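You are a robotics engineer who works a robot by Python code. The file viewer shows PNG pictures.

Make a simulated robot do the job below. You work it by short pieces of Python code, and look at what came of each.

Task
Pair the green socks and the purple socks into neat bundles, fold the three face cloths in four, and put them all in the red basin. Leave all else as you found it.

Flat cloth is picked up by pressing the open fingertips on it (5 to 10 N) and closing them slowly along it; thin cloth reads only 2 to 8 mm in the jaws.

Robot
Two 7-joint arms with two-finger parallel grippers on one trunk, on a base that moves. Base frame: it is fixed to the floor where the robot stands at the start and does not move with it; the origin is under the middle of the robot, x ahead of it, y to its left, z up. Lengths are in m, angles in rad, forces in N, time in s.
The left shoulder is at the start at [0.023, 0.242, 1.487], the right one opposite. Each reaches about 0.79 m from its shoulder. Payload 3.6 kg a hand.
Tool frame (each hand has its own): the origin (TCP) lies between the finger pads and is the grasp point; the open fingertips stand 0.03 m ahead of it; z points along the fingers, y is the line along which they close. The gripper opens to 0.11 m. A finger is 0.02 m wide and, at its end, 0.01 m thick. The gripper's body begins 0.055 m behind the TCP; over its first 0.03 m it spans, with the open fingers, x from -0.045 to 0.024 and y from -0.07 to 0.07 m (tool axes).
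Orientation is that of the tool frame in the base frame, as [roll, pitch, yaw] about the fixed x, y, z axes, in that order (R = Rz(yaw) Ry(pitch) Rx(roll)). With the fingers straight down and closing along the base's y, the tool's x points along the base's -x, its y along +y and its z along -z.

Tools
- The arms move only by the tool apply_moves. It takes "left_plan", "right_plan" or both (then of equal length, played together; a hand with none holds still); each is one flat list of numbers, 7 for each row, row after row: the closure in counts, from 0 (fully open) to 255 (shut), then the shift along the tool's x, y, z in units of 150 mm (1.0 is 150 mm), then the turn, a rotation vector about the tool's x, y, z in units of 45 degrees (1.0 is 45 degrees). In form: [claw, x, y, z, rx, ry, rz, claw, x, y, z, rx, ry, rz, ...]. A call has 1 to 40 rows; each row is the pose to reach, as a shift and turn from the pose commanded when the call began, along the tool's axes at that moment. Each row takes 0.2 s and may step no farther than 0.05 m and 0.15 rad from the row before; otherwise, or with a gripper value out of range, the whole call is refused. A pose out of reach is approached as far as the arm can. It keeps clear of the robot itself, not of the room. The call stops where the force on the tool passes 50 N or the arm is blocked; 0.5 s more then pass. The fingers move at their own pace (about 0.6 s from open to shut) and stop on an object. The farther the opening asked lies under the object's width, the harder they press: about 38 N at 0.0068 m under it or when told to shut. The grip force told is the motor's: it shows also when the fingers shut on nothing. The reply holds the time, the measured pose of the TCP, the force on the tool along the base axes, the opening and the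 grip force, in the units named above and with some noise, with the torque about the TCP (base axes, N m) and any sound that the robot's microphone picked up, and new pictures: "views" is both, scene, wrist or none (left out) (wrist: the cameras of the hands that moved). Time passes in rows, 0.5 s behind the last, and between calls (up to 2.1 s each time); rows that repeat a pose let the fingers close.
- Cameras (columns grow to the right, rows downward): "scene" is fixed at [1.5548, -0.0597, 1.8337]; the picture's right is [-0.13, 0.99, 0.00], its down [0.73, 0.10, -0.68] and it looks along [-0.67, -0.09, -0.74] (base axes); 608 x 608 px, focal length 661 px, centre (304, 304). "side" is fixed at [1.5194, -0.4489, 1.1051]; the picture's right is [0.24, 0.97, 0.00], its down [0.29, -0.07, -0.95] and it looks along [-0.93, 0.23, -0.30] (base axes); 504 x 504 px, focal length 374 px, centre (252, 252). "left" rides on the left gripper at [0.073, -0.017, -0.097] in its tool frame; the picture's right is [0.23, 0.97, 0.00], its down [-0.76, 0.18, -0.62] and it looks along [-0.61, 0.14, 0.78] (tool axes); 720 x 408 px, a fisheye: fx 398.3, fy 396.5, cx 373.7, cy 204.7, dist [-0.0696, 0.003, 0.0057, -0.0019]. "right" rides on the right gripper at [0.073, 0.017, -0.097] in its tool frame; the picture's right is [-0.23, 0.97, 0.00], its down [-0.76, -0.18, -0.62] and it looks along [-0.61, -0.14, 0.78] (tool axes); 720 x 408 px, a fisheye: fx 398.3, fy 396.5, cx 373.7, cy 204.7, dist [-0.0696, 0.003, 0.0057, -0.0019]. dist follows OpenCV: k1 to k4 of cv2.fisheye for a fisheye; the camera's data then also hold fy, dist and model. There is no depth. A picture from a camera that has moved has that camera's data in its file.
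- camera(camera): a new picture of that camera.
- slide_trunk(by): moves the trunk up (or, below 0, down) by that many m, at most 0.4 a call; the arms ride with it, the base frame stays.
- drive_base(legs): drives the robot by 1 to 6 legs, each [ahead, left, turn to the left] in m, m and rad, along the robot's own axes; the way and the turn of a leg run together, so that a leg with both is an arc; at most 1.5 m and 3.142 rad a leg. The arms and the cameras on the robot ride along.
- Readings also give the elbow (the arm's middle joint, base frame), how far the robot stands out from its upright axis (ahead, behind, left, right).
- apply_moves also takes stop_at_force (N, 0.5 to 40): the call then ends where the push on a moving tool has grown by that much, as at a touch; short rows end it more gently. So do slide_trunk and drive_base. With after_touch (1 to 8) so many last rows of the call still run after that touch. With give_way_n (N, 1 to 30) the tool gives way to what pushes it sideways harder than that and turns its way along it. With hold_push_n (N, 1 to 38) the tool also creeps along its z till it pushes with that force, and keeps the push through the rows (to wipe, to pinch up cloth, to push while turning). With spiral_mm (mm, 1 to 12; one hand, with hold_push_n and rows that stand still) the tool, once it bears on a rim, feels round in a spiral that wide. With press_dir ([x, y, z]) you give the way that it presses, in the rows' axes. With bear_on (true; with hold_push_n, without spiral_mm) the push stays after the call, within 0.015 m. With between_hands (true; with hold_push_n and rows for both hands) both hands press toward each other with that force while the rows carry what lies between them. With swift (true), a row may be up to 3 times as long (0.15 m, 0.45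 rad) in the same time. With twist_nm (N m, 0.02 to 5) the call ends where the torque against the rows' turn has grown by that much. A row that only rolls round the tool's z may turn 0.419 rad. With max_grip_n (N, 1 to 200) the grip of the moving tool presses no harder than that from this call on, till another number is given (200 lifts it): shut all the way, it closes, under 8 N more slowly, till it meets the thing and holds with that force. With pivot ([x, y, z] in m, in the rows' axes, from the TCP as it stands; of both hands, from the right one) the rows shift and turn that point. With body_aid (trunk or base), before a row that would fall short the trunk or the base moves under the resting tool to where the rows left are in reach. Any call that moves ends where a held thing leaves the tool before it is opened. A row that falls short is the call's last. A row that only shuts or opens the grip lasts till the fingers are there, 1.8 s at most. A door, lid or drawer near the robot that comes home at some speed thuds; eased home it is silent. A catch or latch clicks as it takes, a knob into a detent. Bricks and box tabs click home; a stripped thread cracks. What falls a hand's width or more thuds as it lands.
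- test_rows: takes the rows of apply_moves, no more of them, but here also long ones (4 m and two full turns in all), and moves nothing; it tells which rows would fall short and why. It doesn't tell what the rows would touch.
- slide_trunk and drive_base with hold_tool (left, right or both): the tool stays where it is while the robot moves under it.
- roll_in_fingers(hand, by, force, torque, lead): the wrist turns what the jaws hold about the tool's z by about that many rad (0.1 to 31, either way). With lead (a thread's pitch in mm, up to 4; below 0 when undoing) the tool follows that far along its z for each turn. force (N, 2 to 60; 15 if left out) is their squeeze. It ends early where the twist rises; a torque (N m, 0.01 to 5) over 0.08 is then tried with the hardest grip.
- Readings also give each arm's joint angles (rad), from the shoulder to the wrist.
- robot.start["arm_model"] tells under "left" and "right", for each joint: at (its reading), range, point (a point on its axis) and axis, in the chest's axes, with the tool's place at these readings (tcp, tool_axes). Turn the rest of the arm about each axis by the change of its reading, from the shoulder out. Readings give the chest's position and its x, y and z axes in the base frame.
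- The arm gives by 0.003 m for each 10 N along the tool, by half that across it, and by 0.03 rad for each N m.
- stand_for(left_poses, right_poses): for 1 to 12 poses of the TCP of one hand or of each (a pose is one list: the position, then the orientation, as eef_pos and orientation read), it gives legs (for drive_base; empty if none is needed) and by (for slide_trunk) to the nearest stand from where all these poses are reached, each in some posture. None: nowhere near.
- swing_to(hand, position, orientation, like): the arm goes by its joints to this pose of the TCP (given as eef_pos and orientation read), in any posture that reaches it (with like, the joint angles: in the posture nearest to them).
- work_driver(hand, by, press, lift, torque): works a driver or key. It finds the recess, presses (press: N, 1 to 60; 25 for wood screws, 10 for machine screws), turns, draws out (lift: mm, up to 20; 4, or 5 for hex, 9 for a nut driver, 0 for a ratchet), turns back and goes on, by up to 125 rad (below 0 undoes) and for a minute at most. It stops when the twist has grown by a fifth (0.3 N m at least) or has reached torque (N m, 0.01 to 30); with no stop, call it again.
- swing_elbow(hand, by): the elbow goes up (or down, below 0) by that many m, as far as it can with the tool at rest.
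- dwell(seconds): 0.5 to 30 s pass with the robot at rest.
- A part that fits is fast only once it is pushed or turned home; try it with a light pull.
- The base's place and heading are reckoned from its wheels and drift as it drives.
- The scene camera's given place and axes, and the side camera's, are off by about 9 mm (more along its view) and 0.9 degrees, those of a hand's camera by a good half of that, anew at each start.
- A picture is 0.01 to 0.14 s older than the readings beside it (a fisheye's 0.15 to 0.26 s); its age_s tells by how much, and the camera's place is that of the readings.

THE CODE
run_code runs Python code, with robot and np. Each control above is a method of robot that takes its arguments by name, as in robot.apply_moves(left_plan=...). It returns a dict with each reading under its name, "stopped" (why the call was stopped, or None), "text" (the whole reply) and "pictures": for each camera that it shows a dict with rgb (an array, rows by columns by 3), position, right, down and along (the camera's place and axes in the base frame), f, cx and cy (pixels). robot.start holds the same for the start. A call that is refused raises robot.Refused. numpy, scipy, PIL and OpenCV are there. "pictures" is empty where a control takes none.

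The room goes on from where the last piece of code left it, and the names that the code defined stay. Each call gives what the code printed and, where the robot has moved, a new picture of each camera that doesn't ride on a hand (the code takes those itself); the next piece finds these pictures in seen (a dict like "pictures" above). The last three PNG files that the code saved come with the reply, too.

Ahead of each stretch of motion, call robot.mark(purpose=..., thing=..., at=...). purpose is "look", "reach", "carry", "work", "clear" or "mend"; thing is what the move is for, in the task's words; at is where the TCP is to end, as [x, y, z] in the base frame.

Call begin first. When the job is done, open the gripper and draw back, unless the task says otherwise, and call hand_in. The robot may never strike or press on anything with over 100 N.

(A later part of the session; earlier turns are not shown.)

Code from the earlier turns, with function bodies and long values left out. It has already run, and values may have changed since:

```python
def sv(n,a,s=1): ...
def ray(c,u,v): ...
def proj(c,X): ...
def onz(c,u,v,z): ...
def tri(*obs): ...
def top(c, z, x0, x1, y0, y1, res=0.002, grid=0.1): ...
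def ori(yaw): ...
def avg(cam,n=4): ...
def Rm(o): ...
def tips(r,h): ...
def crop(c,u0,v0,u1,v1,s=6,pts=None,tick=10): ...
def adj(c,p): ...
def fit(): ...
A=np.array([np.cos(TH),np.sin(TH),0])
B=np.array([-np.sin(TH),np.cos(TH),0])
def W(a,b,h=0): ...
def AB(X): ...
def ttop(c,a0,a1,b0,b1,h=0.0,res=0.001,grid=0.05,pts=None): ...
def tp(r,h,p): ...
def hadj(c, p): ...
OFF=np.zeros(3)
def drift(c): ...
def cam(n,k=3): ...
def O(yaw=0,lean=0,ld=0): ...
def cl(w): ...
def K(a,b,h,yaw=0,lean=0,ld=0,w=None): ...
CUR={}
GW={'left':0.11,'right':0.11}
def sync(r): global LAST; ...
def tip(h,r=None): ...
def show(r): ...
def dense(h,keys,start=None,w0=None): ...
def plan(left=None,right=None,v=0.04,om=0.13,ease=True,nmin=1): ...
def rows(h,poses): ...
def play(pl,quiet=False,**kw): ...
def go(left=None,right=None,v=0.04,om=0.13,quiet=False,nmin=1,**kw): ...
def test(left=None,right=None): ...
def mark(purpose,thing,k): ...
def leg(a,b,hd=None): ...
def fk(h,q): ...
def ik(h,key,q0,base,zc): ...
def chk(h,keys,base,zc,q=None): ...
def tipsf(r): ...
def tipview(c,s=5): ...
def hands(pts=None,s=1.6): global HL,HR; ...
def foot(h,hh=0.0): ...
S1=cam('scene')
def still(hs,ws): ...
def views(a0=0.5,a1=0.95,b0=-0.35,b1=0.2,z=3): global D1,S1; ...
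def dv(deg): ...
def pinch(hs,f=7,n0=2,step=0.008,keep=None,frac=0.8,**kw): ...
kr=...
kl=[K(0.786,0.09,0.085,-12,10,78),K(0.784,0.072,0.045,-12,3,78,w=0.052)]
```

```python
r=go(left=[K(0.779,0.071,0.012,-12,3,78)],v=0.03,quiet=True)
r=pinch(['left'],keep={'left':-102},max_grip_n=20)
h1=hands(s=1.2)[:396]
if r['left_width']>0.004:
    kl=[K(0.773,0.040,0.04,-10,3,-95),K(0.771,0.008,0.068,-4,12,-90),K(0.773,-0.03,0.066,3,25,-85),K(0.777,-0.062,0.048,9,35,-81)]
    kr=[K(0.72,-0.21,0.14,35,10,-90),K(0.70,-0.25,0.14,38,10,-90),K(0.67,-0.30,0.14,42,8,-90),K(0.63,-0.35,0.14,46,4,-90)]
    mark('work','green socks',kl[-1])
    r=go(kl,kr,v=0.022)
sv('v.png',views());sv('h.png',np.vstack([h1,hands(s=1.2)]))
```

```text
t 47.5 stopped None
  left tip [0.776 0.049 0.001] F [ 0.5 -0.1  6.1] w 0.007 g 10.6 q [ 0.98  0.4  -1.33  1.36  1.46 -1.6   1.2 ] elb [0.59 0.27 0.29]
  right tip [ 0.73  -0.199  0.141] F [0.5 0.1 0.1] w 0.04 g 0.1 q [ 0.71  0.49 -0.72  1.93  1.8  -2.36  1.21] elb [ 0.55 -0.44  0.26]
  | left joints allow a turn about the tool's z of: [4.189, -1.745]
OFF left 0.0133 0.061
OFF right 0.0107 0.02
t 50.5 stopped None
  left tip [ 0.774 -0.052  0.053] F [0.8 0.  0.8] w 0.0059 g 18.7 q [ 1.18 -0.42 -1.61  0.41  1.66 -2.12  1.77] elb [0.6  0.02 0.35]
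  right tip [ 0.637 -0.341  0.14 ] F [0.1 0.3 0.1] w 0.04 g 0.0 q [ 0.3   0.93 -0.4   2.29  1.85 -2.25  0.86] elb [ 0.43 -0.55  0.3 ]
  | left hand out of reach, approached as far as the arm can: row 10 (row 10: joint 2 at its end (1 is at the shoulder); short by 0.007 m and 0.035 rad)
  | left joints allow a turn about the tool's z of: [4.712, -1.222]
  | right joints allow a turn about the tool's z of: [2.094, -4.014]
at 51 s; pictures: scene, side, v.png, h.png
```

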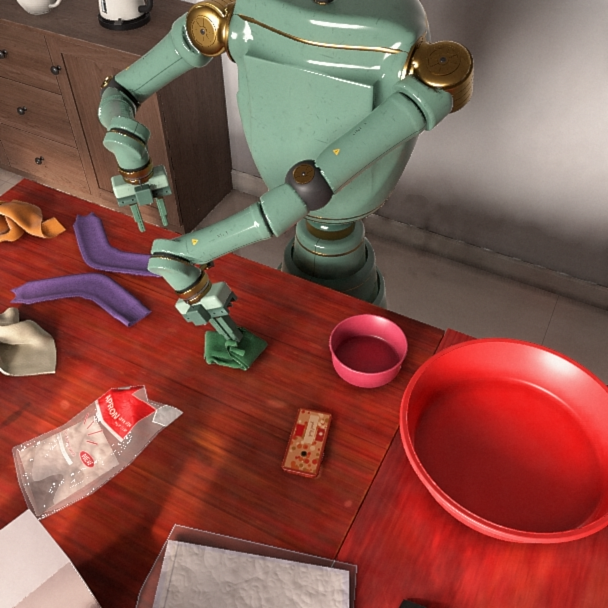

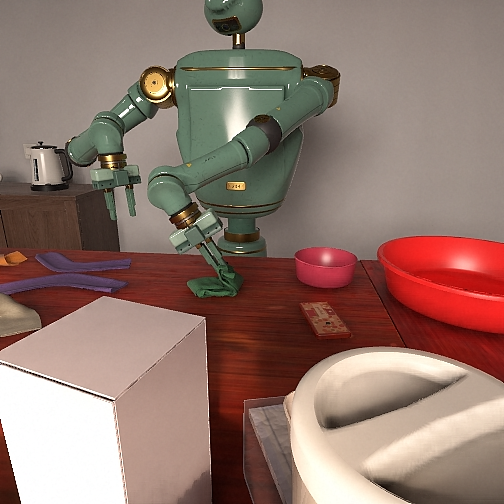

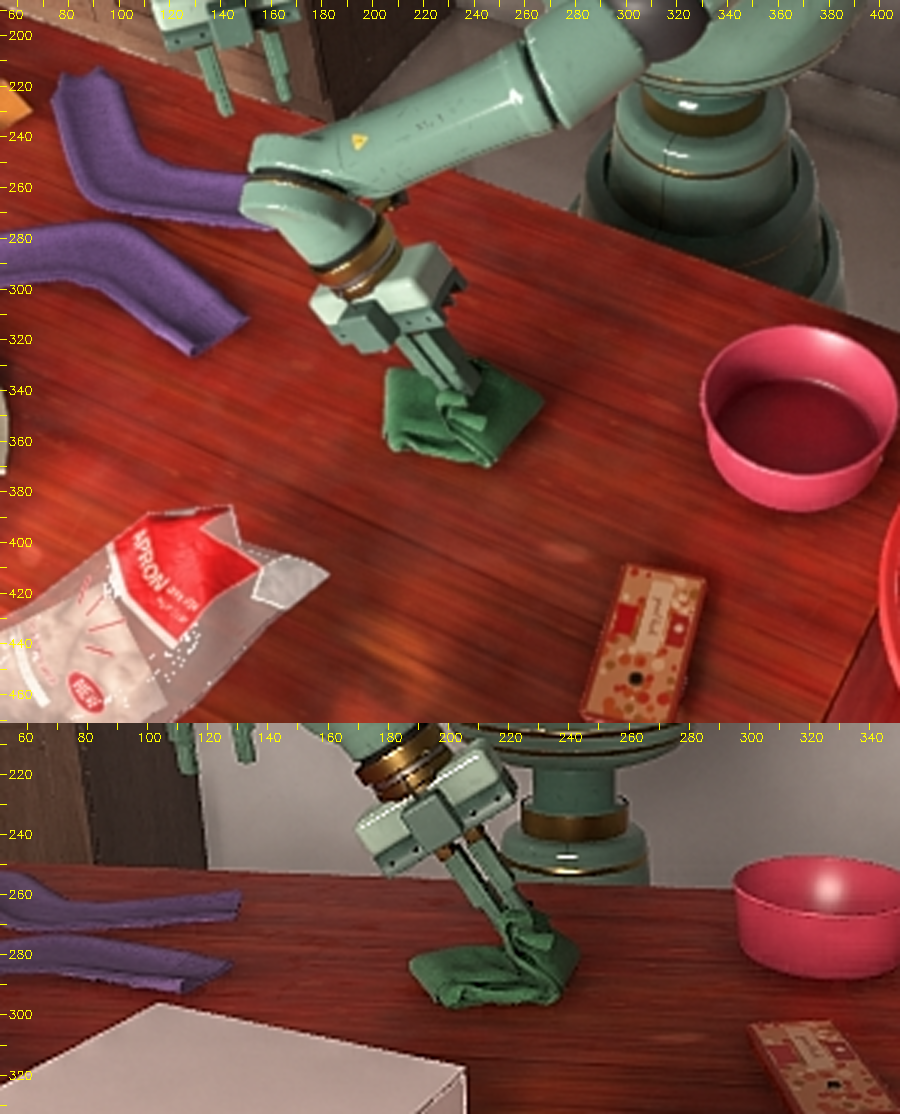

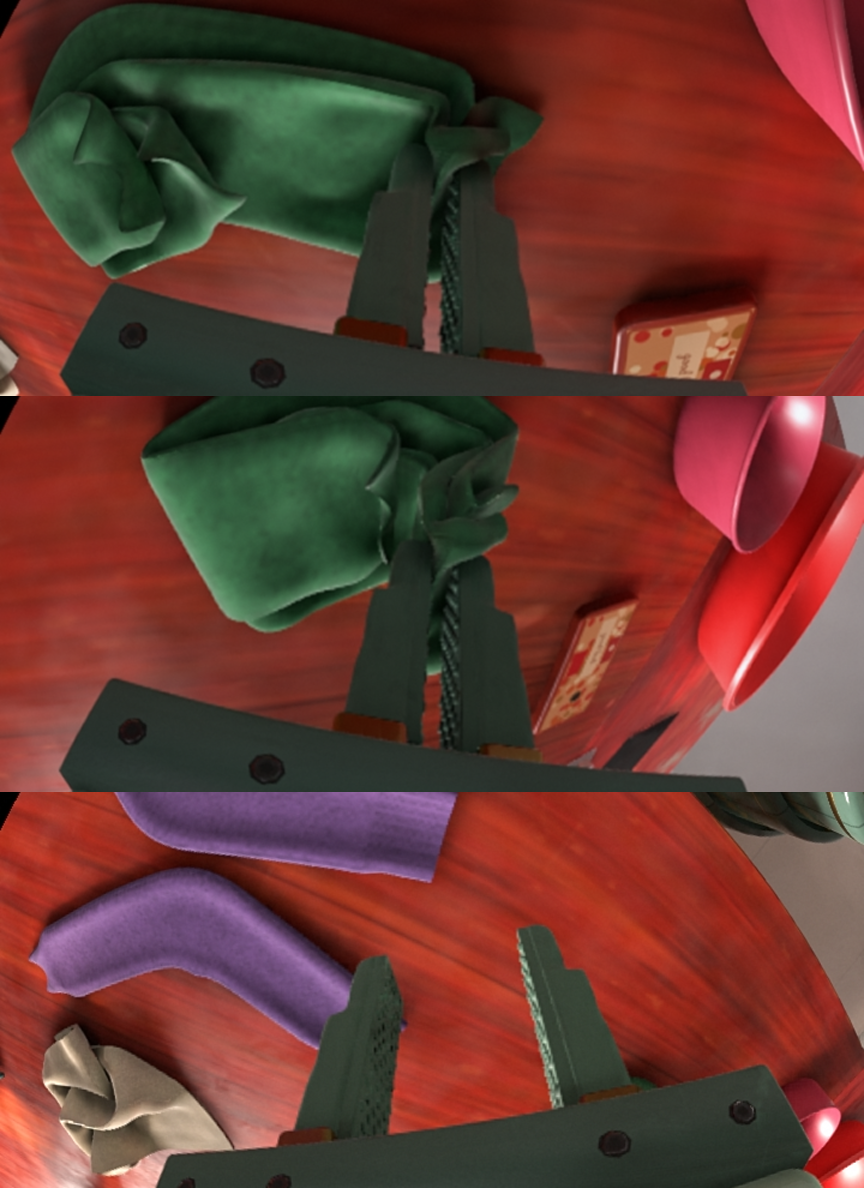

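```python
kl=[K(0.776,-0.066,0.046,9,26,-84),K(0.778,-0.078,0.036,9,22,-86)]
kl2=[K(0.780,-0.090,0.034,9,19,-88,w=0.035),K(0.78,-0.104,0.042,9,14,-90,w=0.04),K(0.765,-0.10,0.085,0,6,-110,w=0.04),K(0.66,-0.0,0.14,-50,0,0,w=0.04)]
test(kl+kl2)
mark('work','green socks',kl[-1])
r=go(kl,v=0.015,quiet=True)
mark('clear','green socks',kl2[-1])
r=go(kl2,v=0.035)
sv('v.png',views(0.65,0.9,-0.2,0.08));sv('h.png',hands(s=1.2))
```

```text
every row is in reach
t 54.8 stopped None
  left tip [ 0.66 -0.    0.14] F [ 0.3 -0.2  0.3] w 0.04 g 0.0 q [ 1.2   0.45 -1.47  2.04  1.81 -2.03  1.34] elb [0.62 0.29 0.35]
  right tip [ 0.637 -0.342  0.14 ] F [0.3 0.2 0. ] w 0.04 g 0.0 q [ 0.3   0.93 -0.4   2.29  1.85 -2.25  0.87] elb [ 0.43 -0.55  0.3 ]
  | left joints allow a turn about the tool's z of: [4.538, -1.745]
at 55 s; pictures: scene, side, v.png, h.png
```

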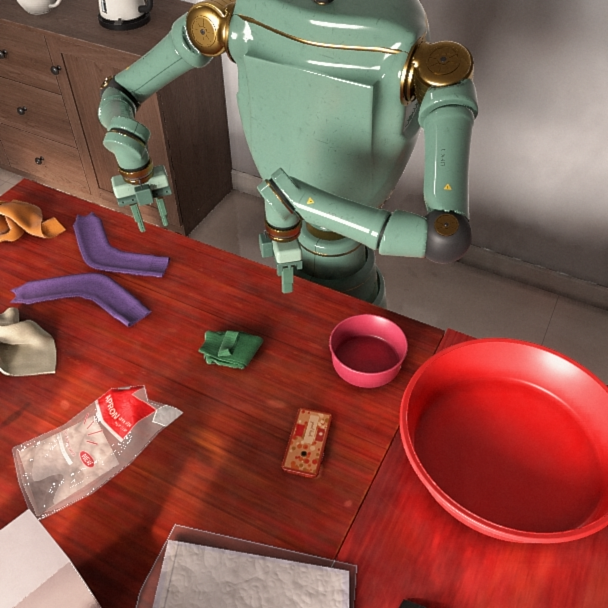

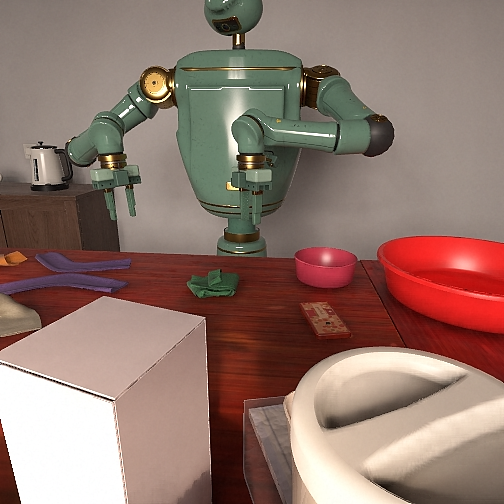

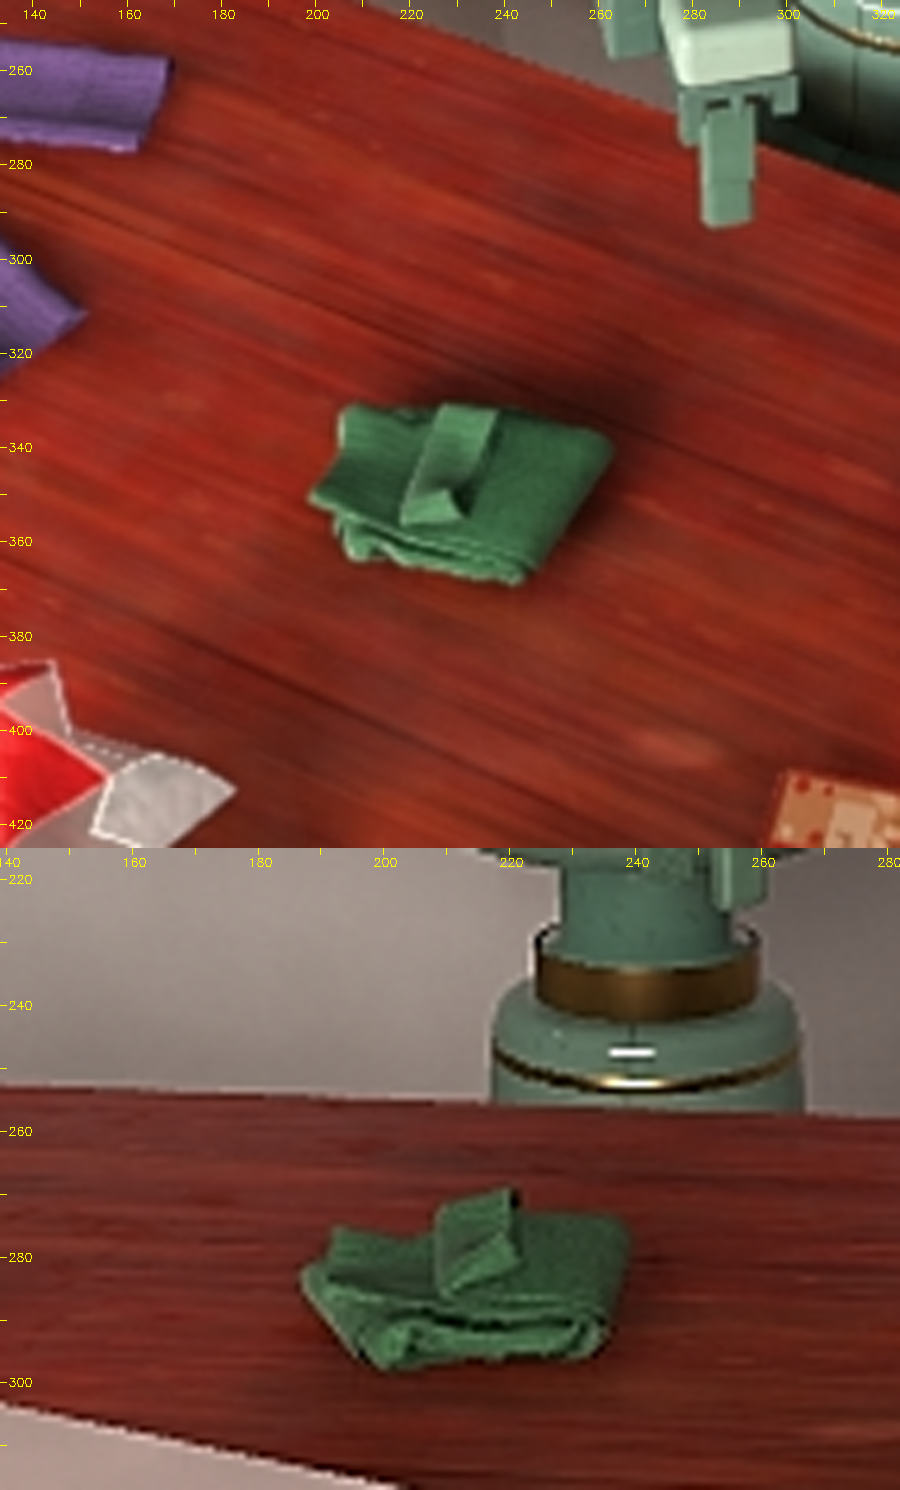

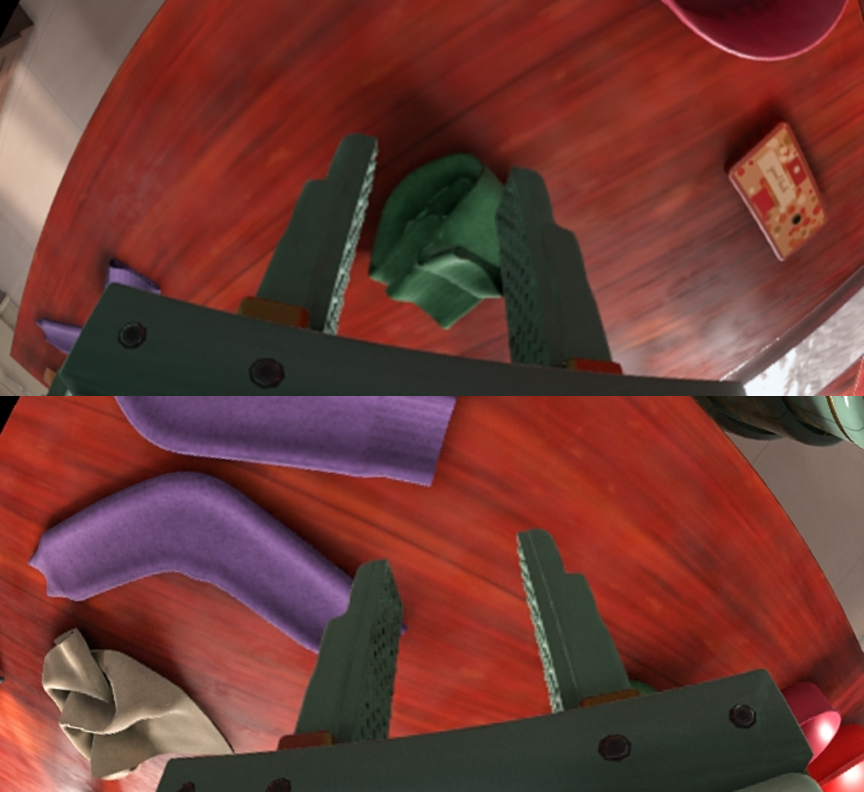

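```python
S1=cam('scene')
for uv in[(186,236),(232,190),(90,200),(0,168)]:
    X=onz(S1,*uv,0.0);print(X.round(2),AB(X).round(2))
sv('t.png',ttop(S1,0.50,0.92,-0.74,-0.26,0.005,0.0005,0.02))
```

```text
[-0.45 -0.82  0.  ] [-0.15 -0.92 -0.74]
[-0.78 -0.69  0.  ] [-0.51 -0.91 -0.74]
[-0.63 -1.3   0.  ] [-0.16 -1.44 -0.74]
[-0.8 -1.8  0. ] [-0.16 -1.97 -0.74]
at 55 s; pictures: t.png
```

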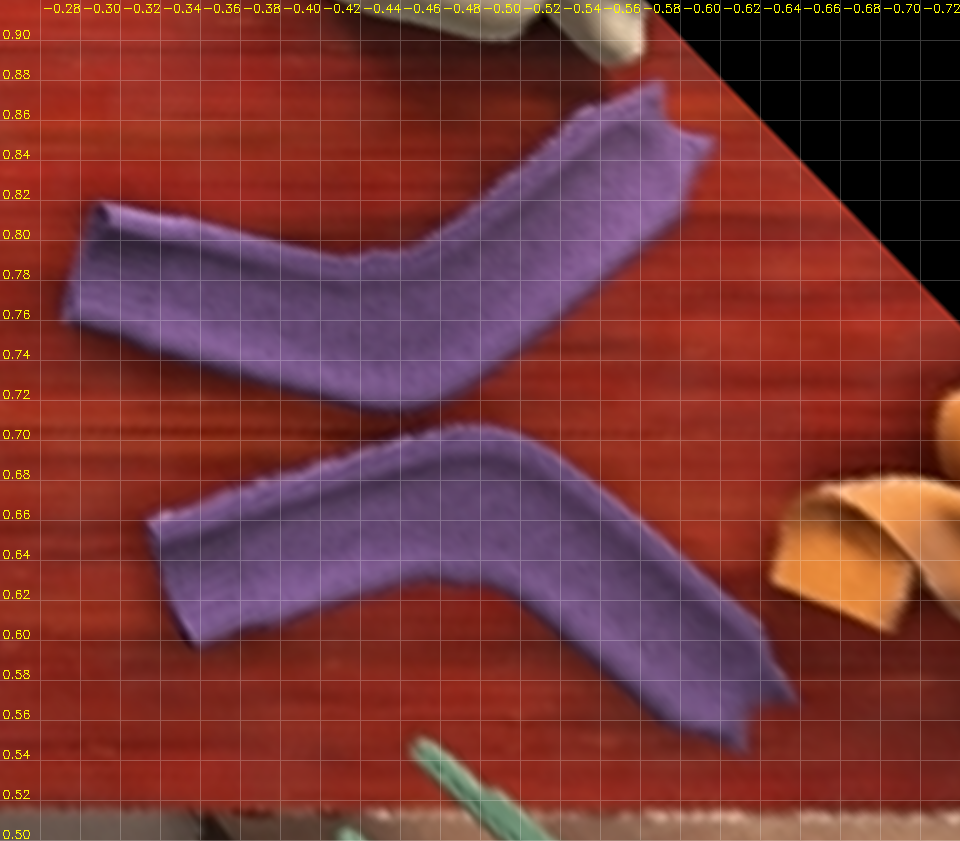

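```python
mark('reach','purple socks',K(0.612,-0.386,0.05,-74))
r=robot.drive_base(legs=[leg(0.30,-0.46)]);sync(r);print(r['stopped'],r['robot x, y, heading'])
kl=[K(0.62,-0.386,0.10,-66),K(0.612,-0.386,0.05,-74,w=0.04)];kr=[K(0.59,-0.63,0.12,48),K(0.572,-0.595,0.05,50,w=0.04)]
r=go(kl,kr)
S1=cam('scene');D1=cam('side')
sv('a.png',np.vstack([tipview(S1),tipview(D1)]))
sv('h.png',hands(foot('left',0.003)+foot('right',0.003),s=1.4))
pts=[AB(p) for p in foot('left')+foot('right')]
sv('t.png',np.hstack([ttop(HL,0.52,0.86,-0.52,-0.26,0.003,0.0005,0.02,pts),ttop(HR,0.52,0.86,-0.74,-0.48,0.003,0.0005,0.02,pts)]))
```

```text
None [0.1344, -0.5329, -0.33]
t 59.7 stopped None
  left tip [ 0.613 -0.386  0.049] F [-0.1 -0.1  0.1] w 0.04 g 0.0 q [ 0.95  0.47 -1.54  2.01  1.47 -1.92  0.86] elb [ 0.58 -0.1   0.29]
  right tip [ 0.572 -0.594  0.05 ] F [ 0.  -0.1  0.1] w 0.04 g 0.2 q [ 0.37  0.59 -1.    2.24  1.4  -2.32  1.17] elb [ 0.45 -0.85  0.22]
  | left joints allow a turn about the tool's z of: [3.84, -2.094]
  | right joints allow a turn about the tool's z of: [2.443, -4.189]
at 60 s; pictures: scene, side, a.png, h.png, t.png
```

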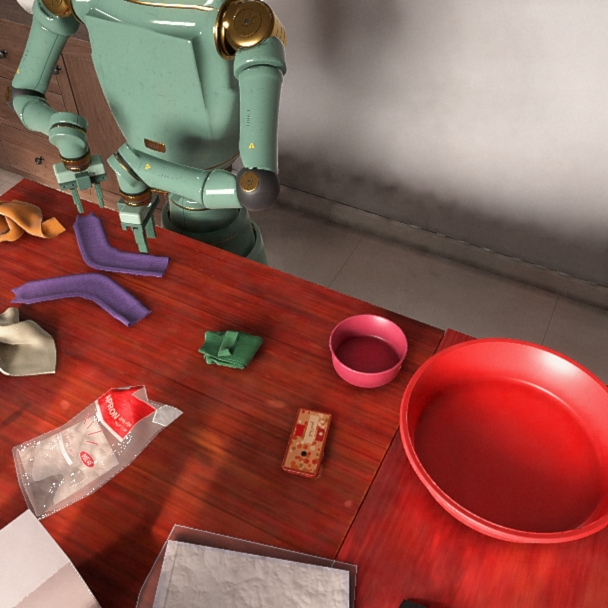

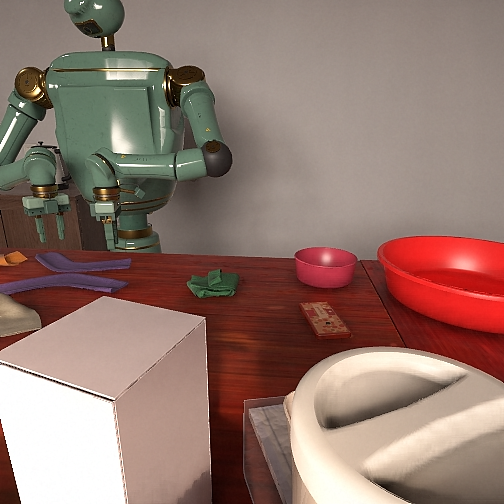

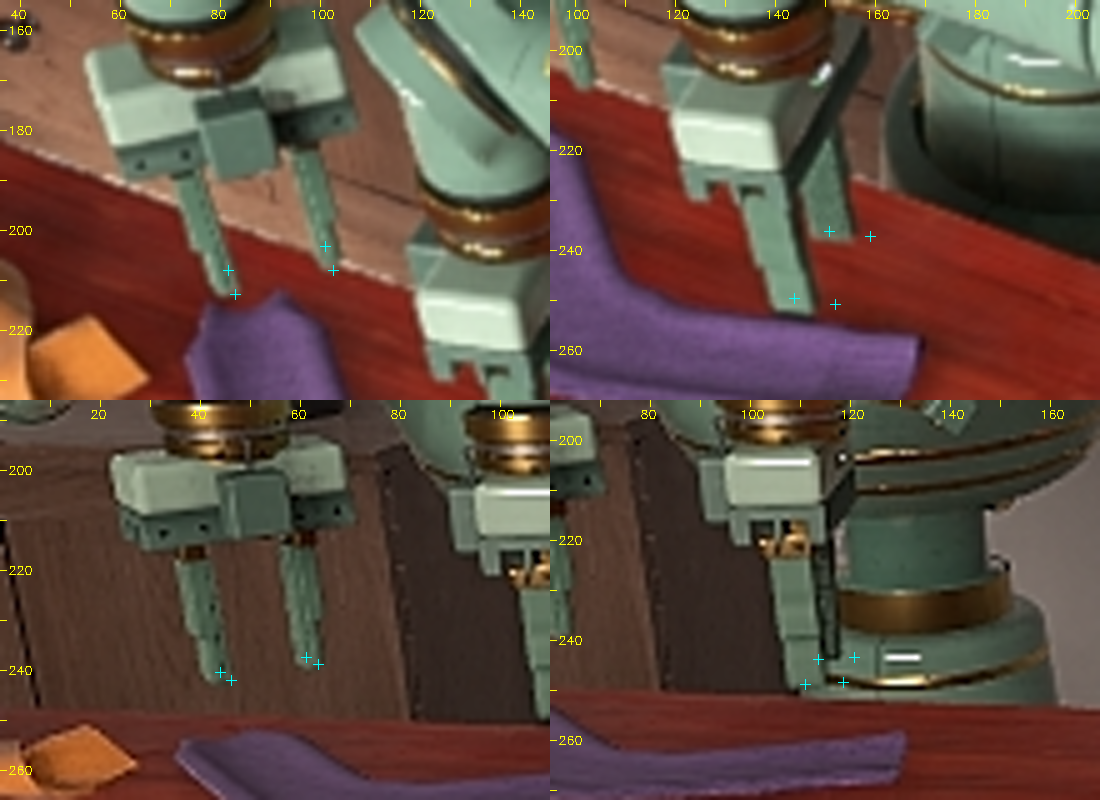

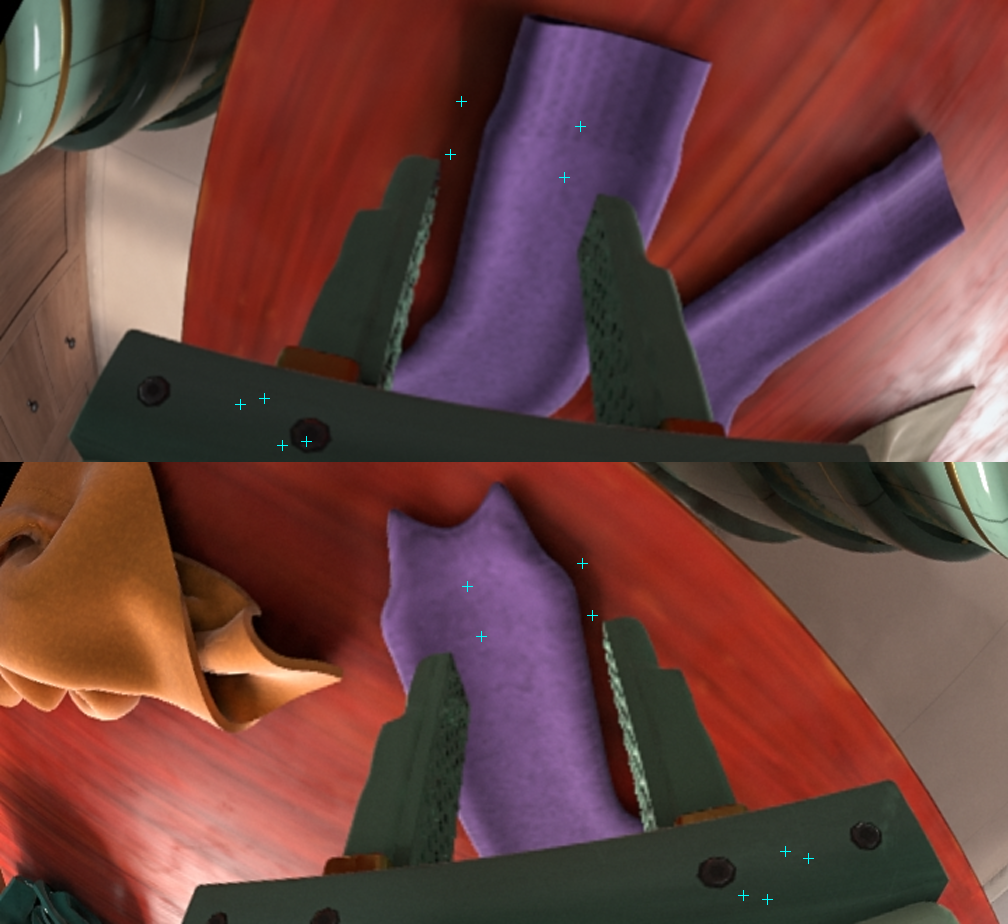

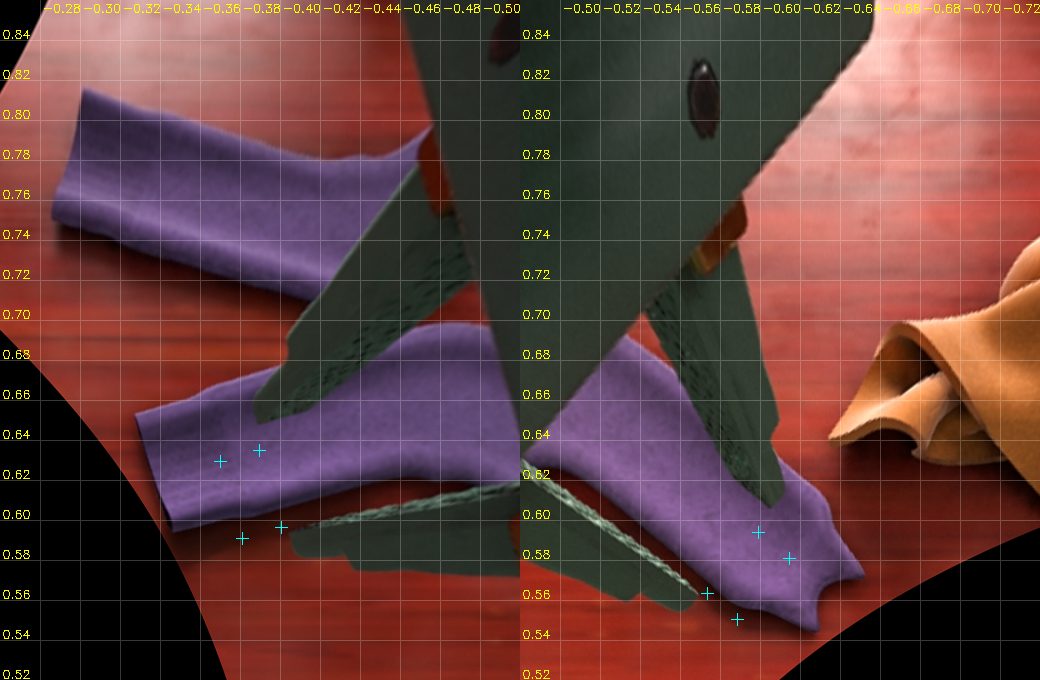

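```python
OFF[:2]=OFF[:2]+0.005*B[:2]
r=go([K(0.612,-0.376,0.008,-74)],[K(0.571,-0.592,0.010,50)],v=0.025,quiet=True)
r=pinch(['left','right'],keep={'left':16,'right':-40},frac=0.6,max_grip_n=20)
if min(r['left_width'],r['right_width'])>0.002:
    kl=[K(0.638,-0.366,0.05,-79),K(0.675,-0.348,0.08,-85),K(0.712,-0.335,0.083,-90)]
    kr=[K(0.595,-0.586,0.075,60,8,90),K(0.648,-0.564,0.127,75,15,90),K(0.712,-0.549,0.139,90,18,90)]
    mark('work','purple socks',kl[-1])
    r=go(kl,kr,v=0.025)
sv('v.png',views(0.5,0.95,-0.72,-0.2));sv('h.png',hands(s=1.2))
```

```text
t 62.8 stopped None
  left tip [ 0.624 -0.372  0.   ] F [-0.5  0.   4.7] w 0.0022 g 37.1 q [ 0.87  0.48 -1.53  1.88  1.32 -1.76  0.66] elb [ 0.56 -0.09  0.27]
  right tip [ 0.581 -0.6    0.004] F [1.  0.9 6.7] w 0.003 g 38.1 q [ 0.31  0.6  -0.99  2.1   1.17 -2.05  0.92] elb [ 0.43 -0.85  0.22]
  | left joints allow a turn about the tool's z of: [3.84, -2.443]
  | right joints allow a turn about the tool's z of: [2.618, -4.189]
t 65.4 stopped None
  left tip [ 0.712 -0.335  0.081] F [ 0.1 -0.2  0.4] w 0.0022 g 19.8 q [ 1.08  0.56 -1.41  1.83  1.63 -1.87  0.27] elb [ 0.59 -0.07  0.33]
  right tip [ 0.712 -0.548  0.136] F [-1.   0.3  0. ] w 0.003 g 19.9 q [ 1.25  0.3  -1.49  1.74  2.04 -2.43  0.78] elb [ 0.64 -0.76  0.35]
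  | left joints allow a turn about the tool's z of: [3.142, -2.618]
  | right joints allow a turn about the tool's z of: [2.443, -4.014]
at 66 s; pictures: scene, side, v.png, h.png
```

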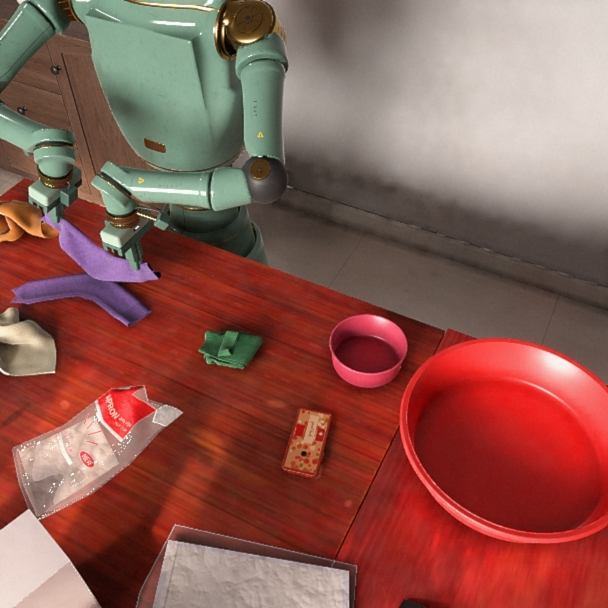

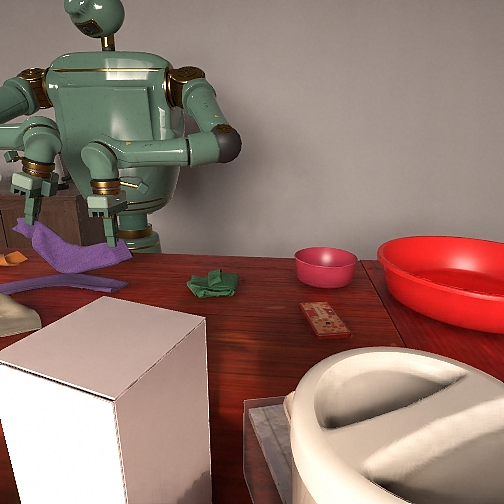

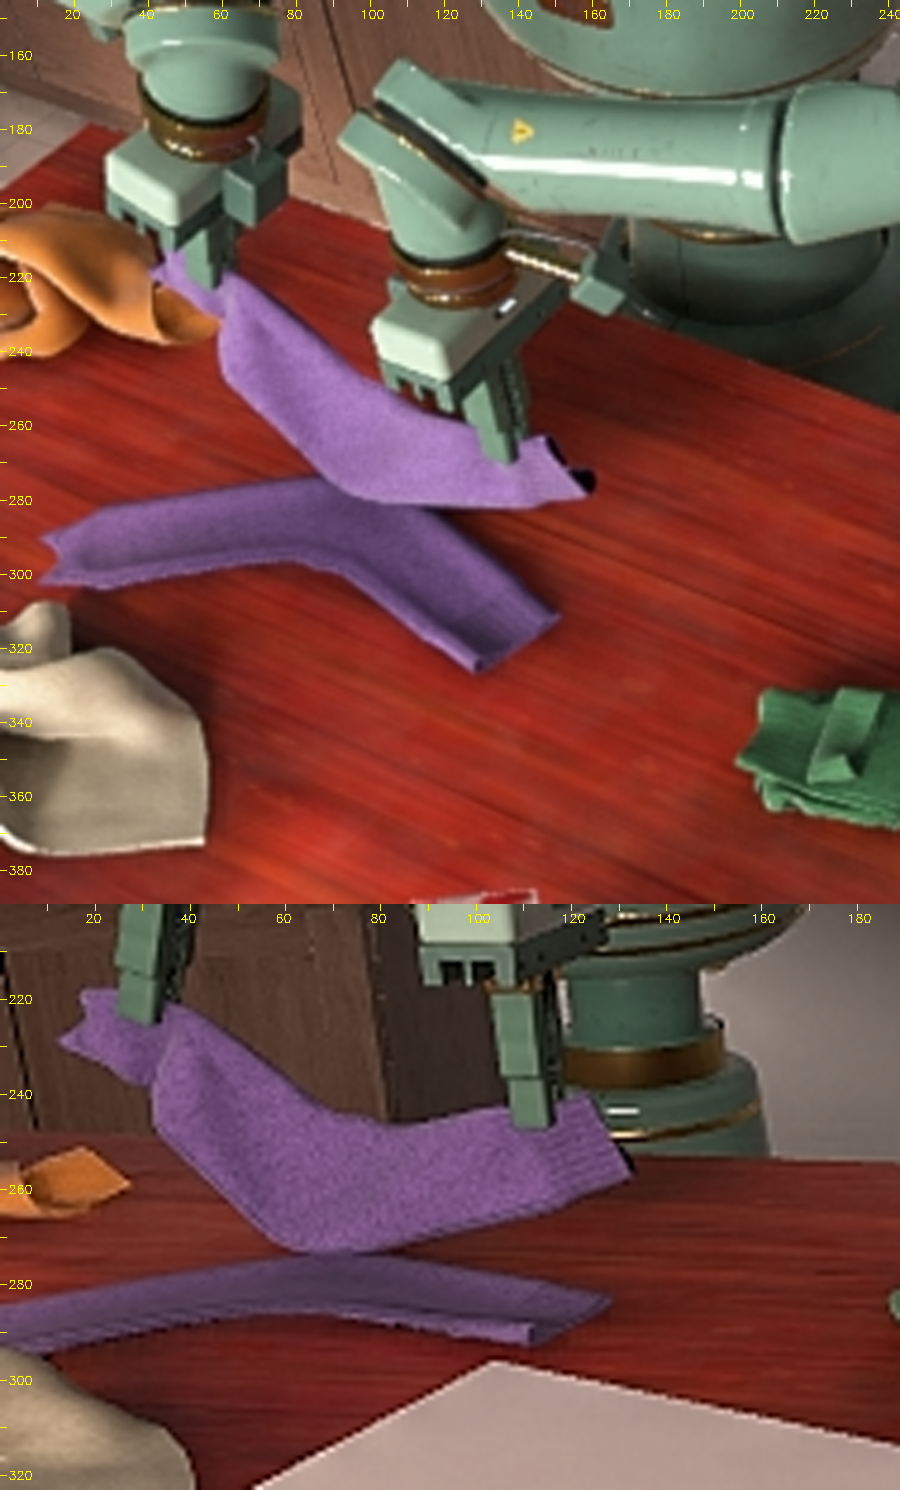

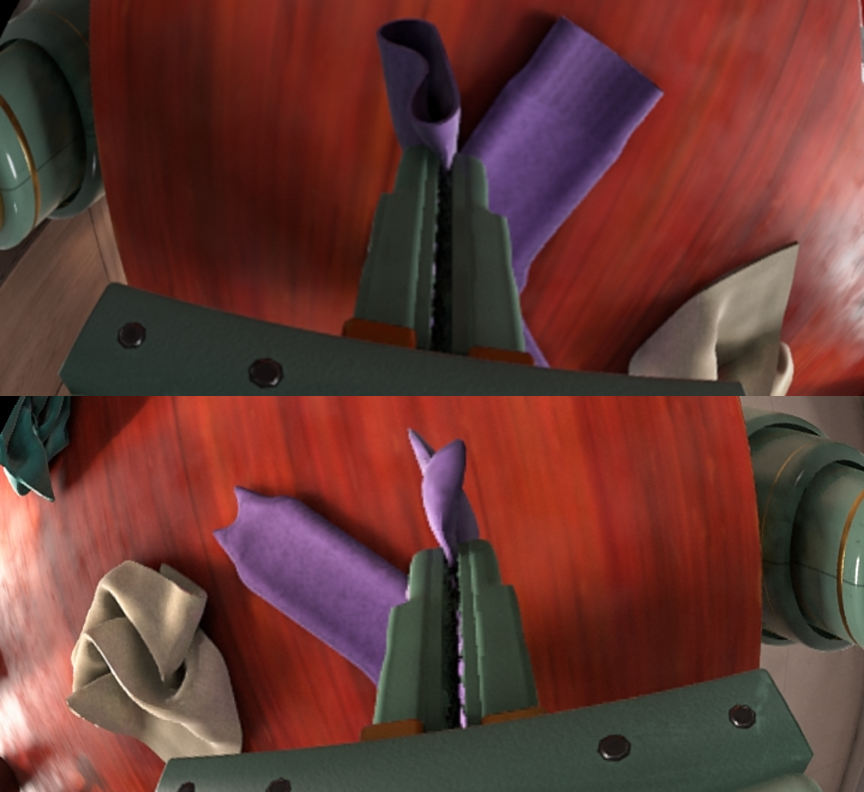

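```python
kl=[K(0.738,-0.335,0.060,-94,8,-5),K(0.766,-0.336,0.040,-98,18,-8),K(0.785,-0.337,0.022,-101,25,-11)]
kr=[K(0.757,-0.554,0.103,102,14,70),K(0.805,-0.562,0.065,116,14,50),K(0.835,-0.569,0.024,130,15,40)]
mark('carry','purple socks',kl[-1])
r=go(kl,kr,v=0.022)
sv('h.png',hands(s=1.3))
```

```text
t 68.1 stopped None
  left tip [ 0.785 -0.337  0.022] F [0.7 0.2 0.7] w 0.0022 g 20.0 q [ 1.15  0.02 -1.34  0.56  1.92 -2.02 -0.56] elb [ 0.63 -0.23  0.33]
  right tip [ 0.835 -0.57   0.024] F [-0.3  0.5  0.3] w 0.003 g 20.0 q [ 1.11 -0.04 -1.08  0.57  1.43 -1.94 -1.07] elb [ 0.63 -0.66  0.32]
  | left joints allow a turn about the tool's z of: [2.443, -3.665]
  | right joints allow a turn about the tool's z of: [4.014, -1.92]
at 68 s; pictures: scene, side, h.png
```

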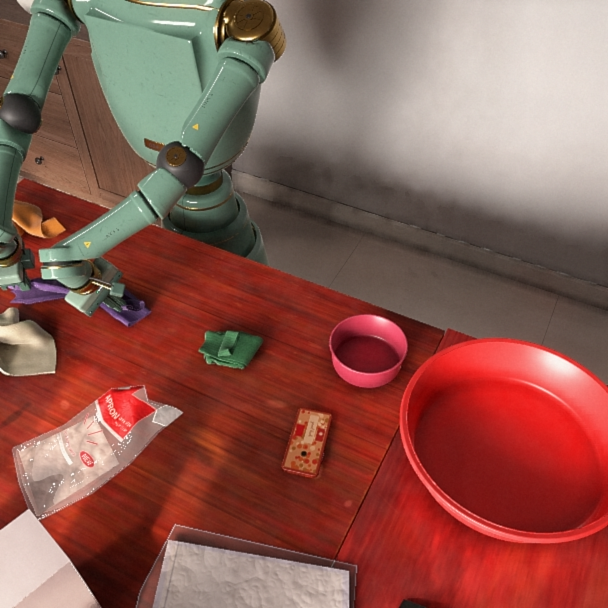

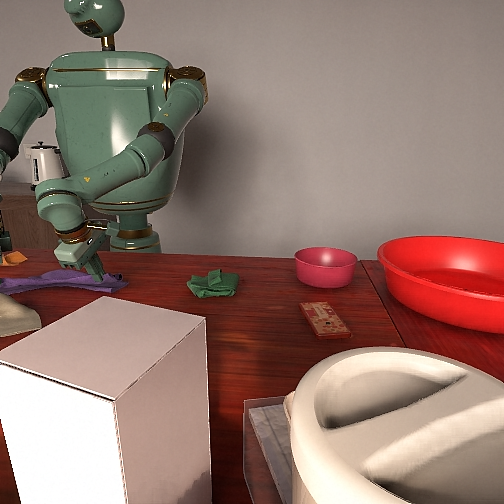

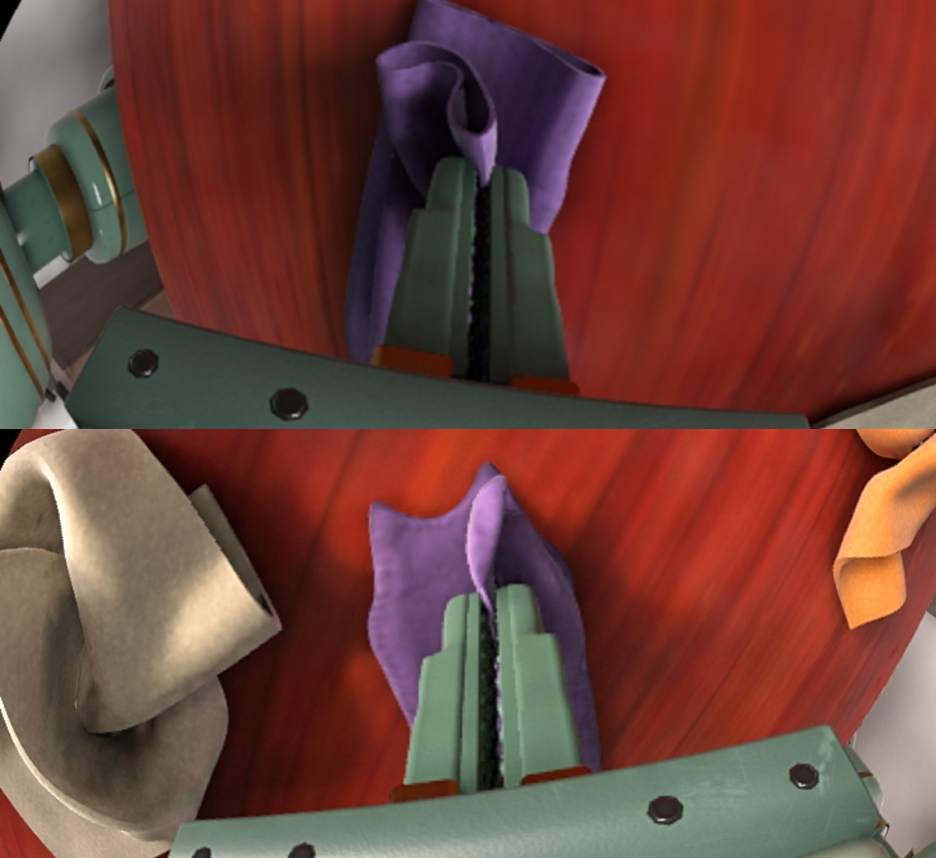

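```python
kl=[K(0.790,-0.336,0.024,-101,25,-11,w=0.04),K(0.792,-0.332,0.065,-98,12,-11,w=0.05),K(0.785,-0.29,0.11,-62,12,70),K(0.785,-0.26,0.12,-35,17,80),K(0.788,-0.245,0.12,-12,20,80,w=0.052)]
kr=[K(0.839,-0.565,0.026,130,15,40,w=0.04),K(0.84,-0.566,0.07,126,6,40,w=0.05),K(0.843,-0.575,0.09,90,2,-50),K(0.846,-0.58,0.075,55,3,-52),K(0.850,-0.583,0.05,38,3,-52,w=0.052)]
mark('clear','purple socks',kl[1])
r=go(kl[:2],kr[:2],v=0.03,quiet=True)
mark('reach','purple socks',K(0.85,-0.583,0.0,38))
r=go(kl[2:],kr[2:])
sv('h.png',hands(foot('right',0.004),s=1.5))
S1=cam('scene')
sv('t.png',np.hstack([ttop(c,0.68,0.92,-0.66,-0.26,0.01,0.0006,0.02,[AB(p) for p in foot('right')]) for c in(HR,S1)]))
```

```text
t 72.9 stopped None
  left tip [ 0.788 -0.245  0.121] F [ 0.  -0.3 -0.4] w 0.0511 g 0.1 q [ 1.13  0.8  -1.24  1.56  1.96 -1.58  0.9 ] elb [ 0.57 -0.01  0.36]
  right tip [ 0.85  -0.583  0.05 ] F [0.3 0.2 0.2] w 0.0511 g 0.0 q [ 0.98  0.23 -0.94  1.07  1.44 -1.9   0.58] elb [ 0.61 -0.74  0.29]
  | left joints allow a turn about the tool's z of: [4.014, -2.269]
  | right joints allow a turn about the tool's z of: [2.443, -3.491]
at 73 s; pictures: scene, side, h.png, t.png
```

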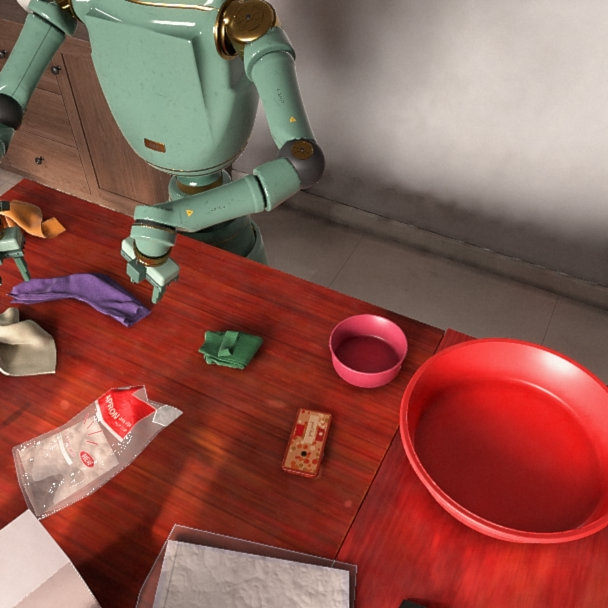

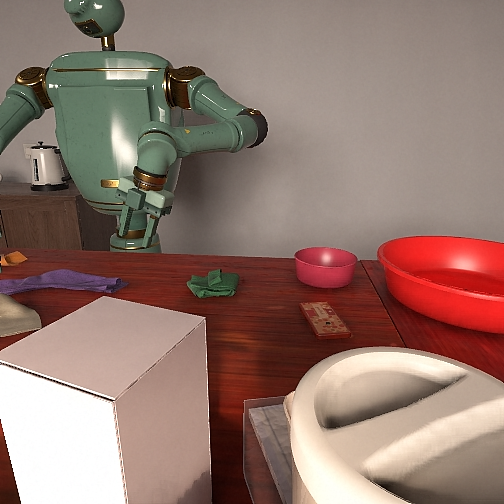

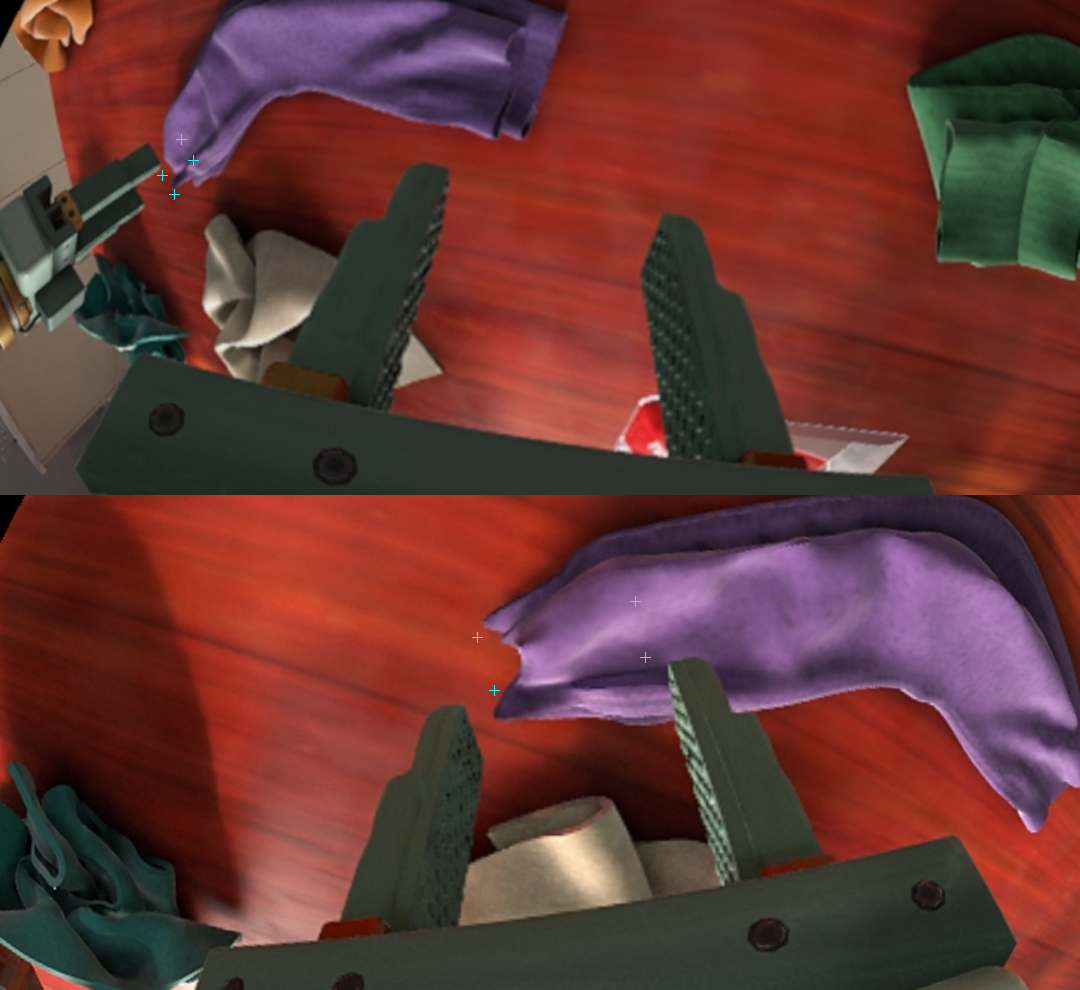

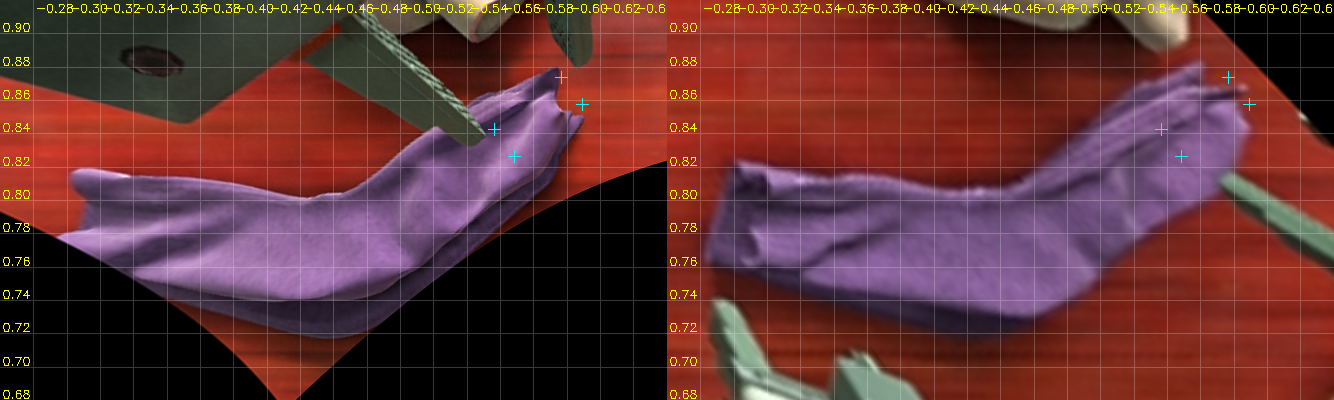

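```python
r=go(right=[K(0.851,-0.584,0.012,38,3,-52)],v=0.03,quiet=True)
r=pinch(['right'],keep={'right':128},max_grip_n=20)
if r['right_width']>0.0035:
    db=-0.386
    kr=[K(0.831,-0.170+db,0.04,37,3,120),K(0.808,-0.137+db,0.068,32,12,118),K(0.788,-0.098+db,0.060,26,25,114),K(0.775,-0.066+db,0.036,22,34,112)]
    mark('work','purple socks',kr[-1])
    r=go(right=kr,v=0.022)
sv('v.png',views(0.62,0.95,-0.66,-0.24));sv('h.png',hands(s=1.2))
```

```text
t 76.3 stopped None
  left tip [ 0.788 -0.245  0.121] F [-0.4 -0.2  0.2] w 0.0511 g 0.0 q [ 1.13  0.8  -1.24  1.55  1.97 -1.58  0.9 ] elb [ 0.57 -0.01  0.36]
  right tip [ 0.839 -0.566  0.006] F [0.  0.9 6.2] w 0.0059 g 15.1 q [ 0.93  0.17 -0.96  0.98  1.33 -1.75  0.5 ] elb [ 0.6  -0.73  0.28]
  | right joints allow a turn about the tool's z of: [2.618, -3.491]
t 78.8 stopped None
  left tip [ 0.789 -0.245  0.121] F [ 0.  -0.6  0.3] w 0.0511 g 0.1 q [ 1.13  0.8  -1.24  1.55  1.97 -1.58  0.9 ] elb [ 0.57 -0.01  0.36]
  right tip [ 0.774 -0.452  0.033] F [-1.5  0.5  0.4] w 0.0052 g 19.5 q [ 0.94 -0.3  -1.32  0.8   1.07 -2.22  1.5 ] elb [ 0.58 -0.58  0.29]
  | right joints allow a turn about the tool's z of: [1.571, -4.538]
at 79 s; pictures: scene, side, v.png, h.png
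```

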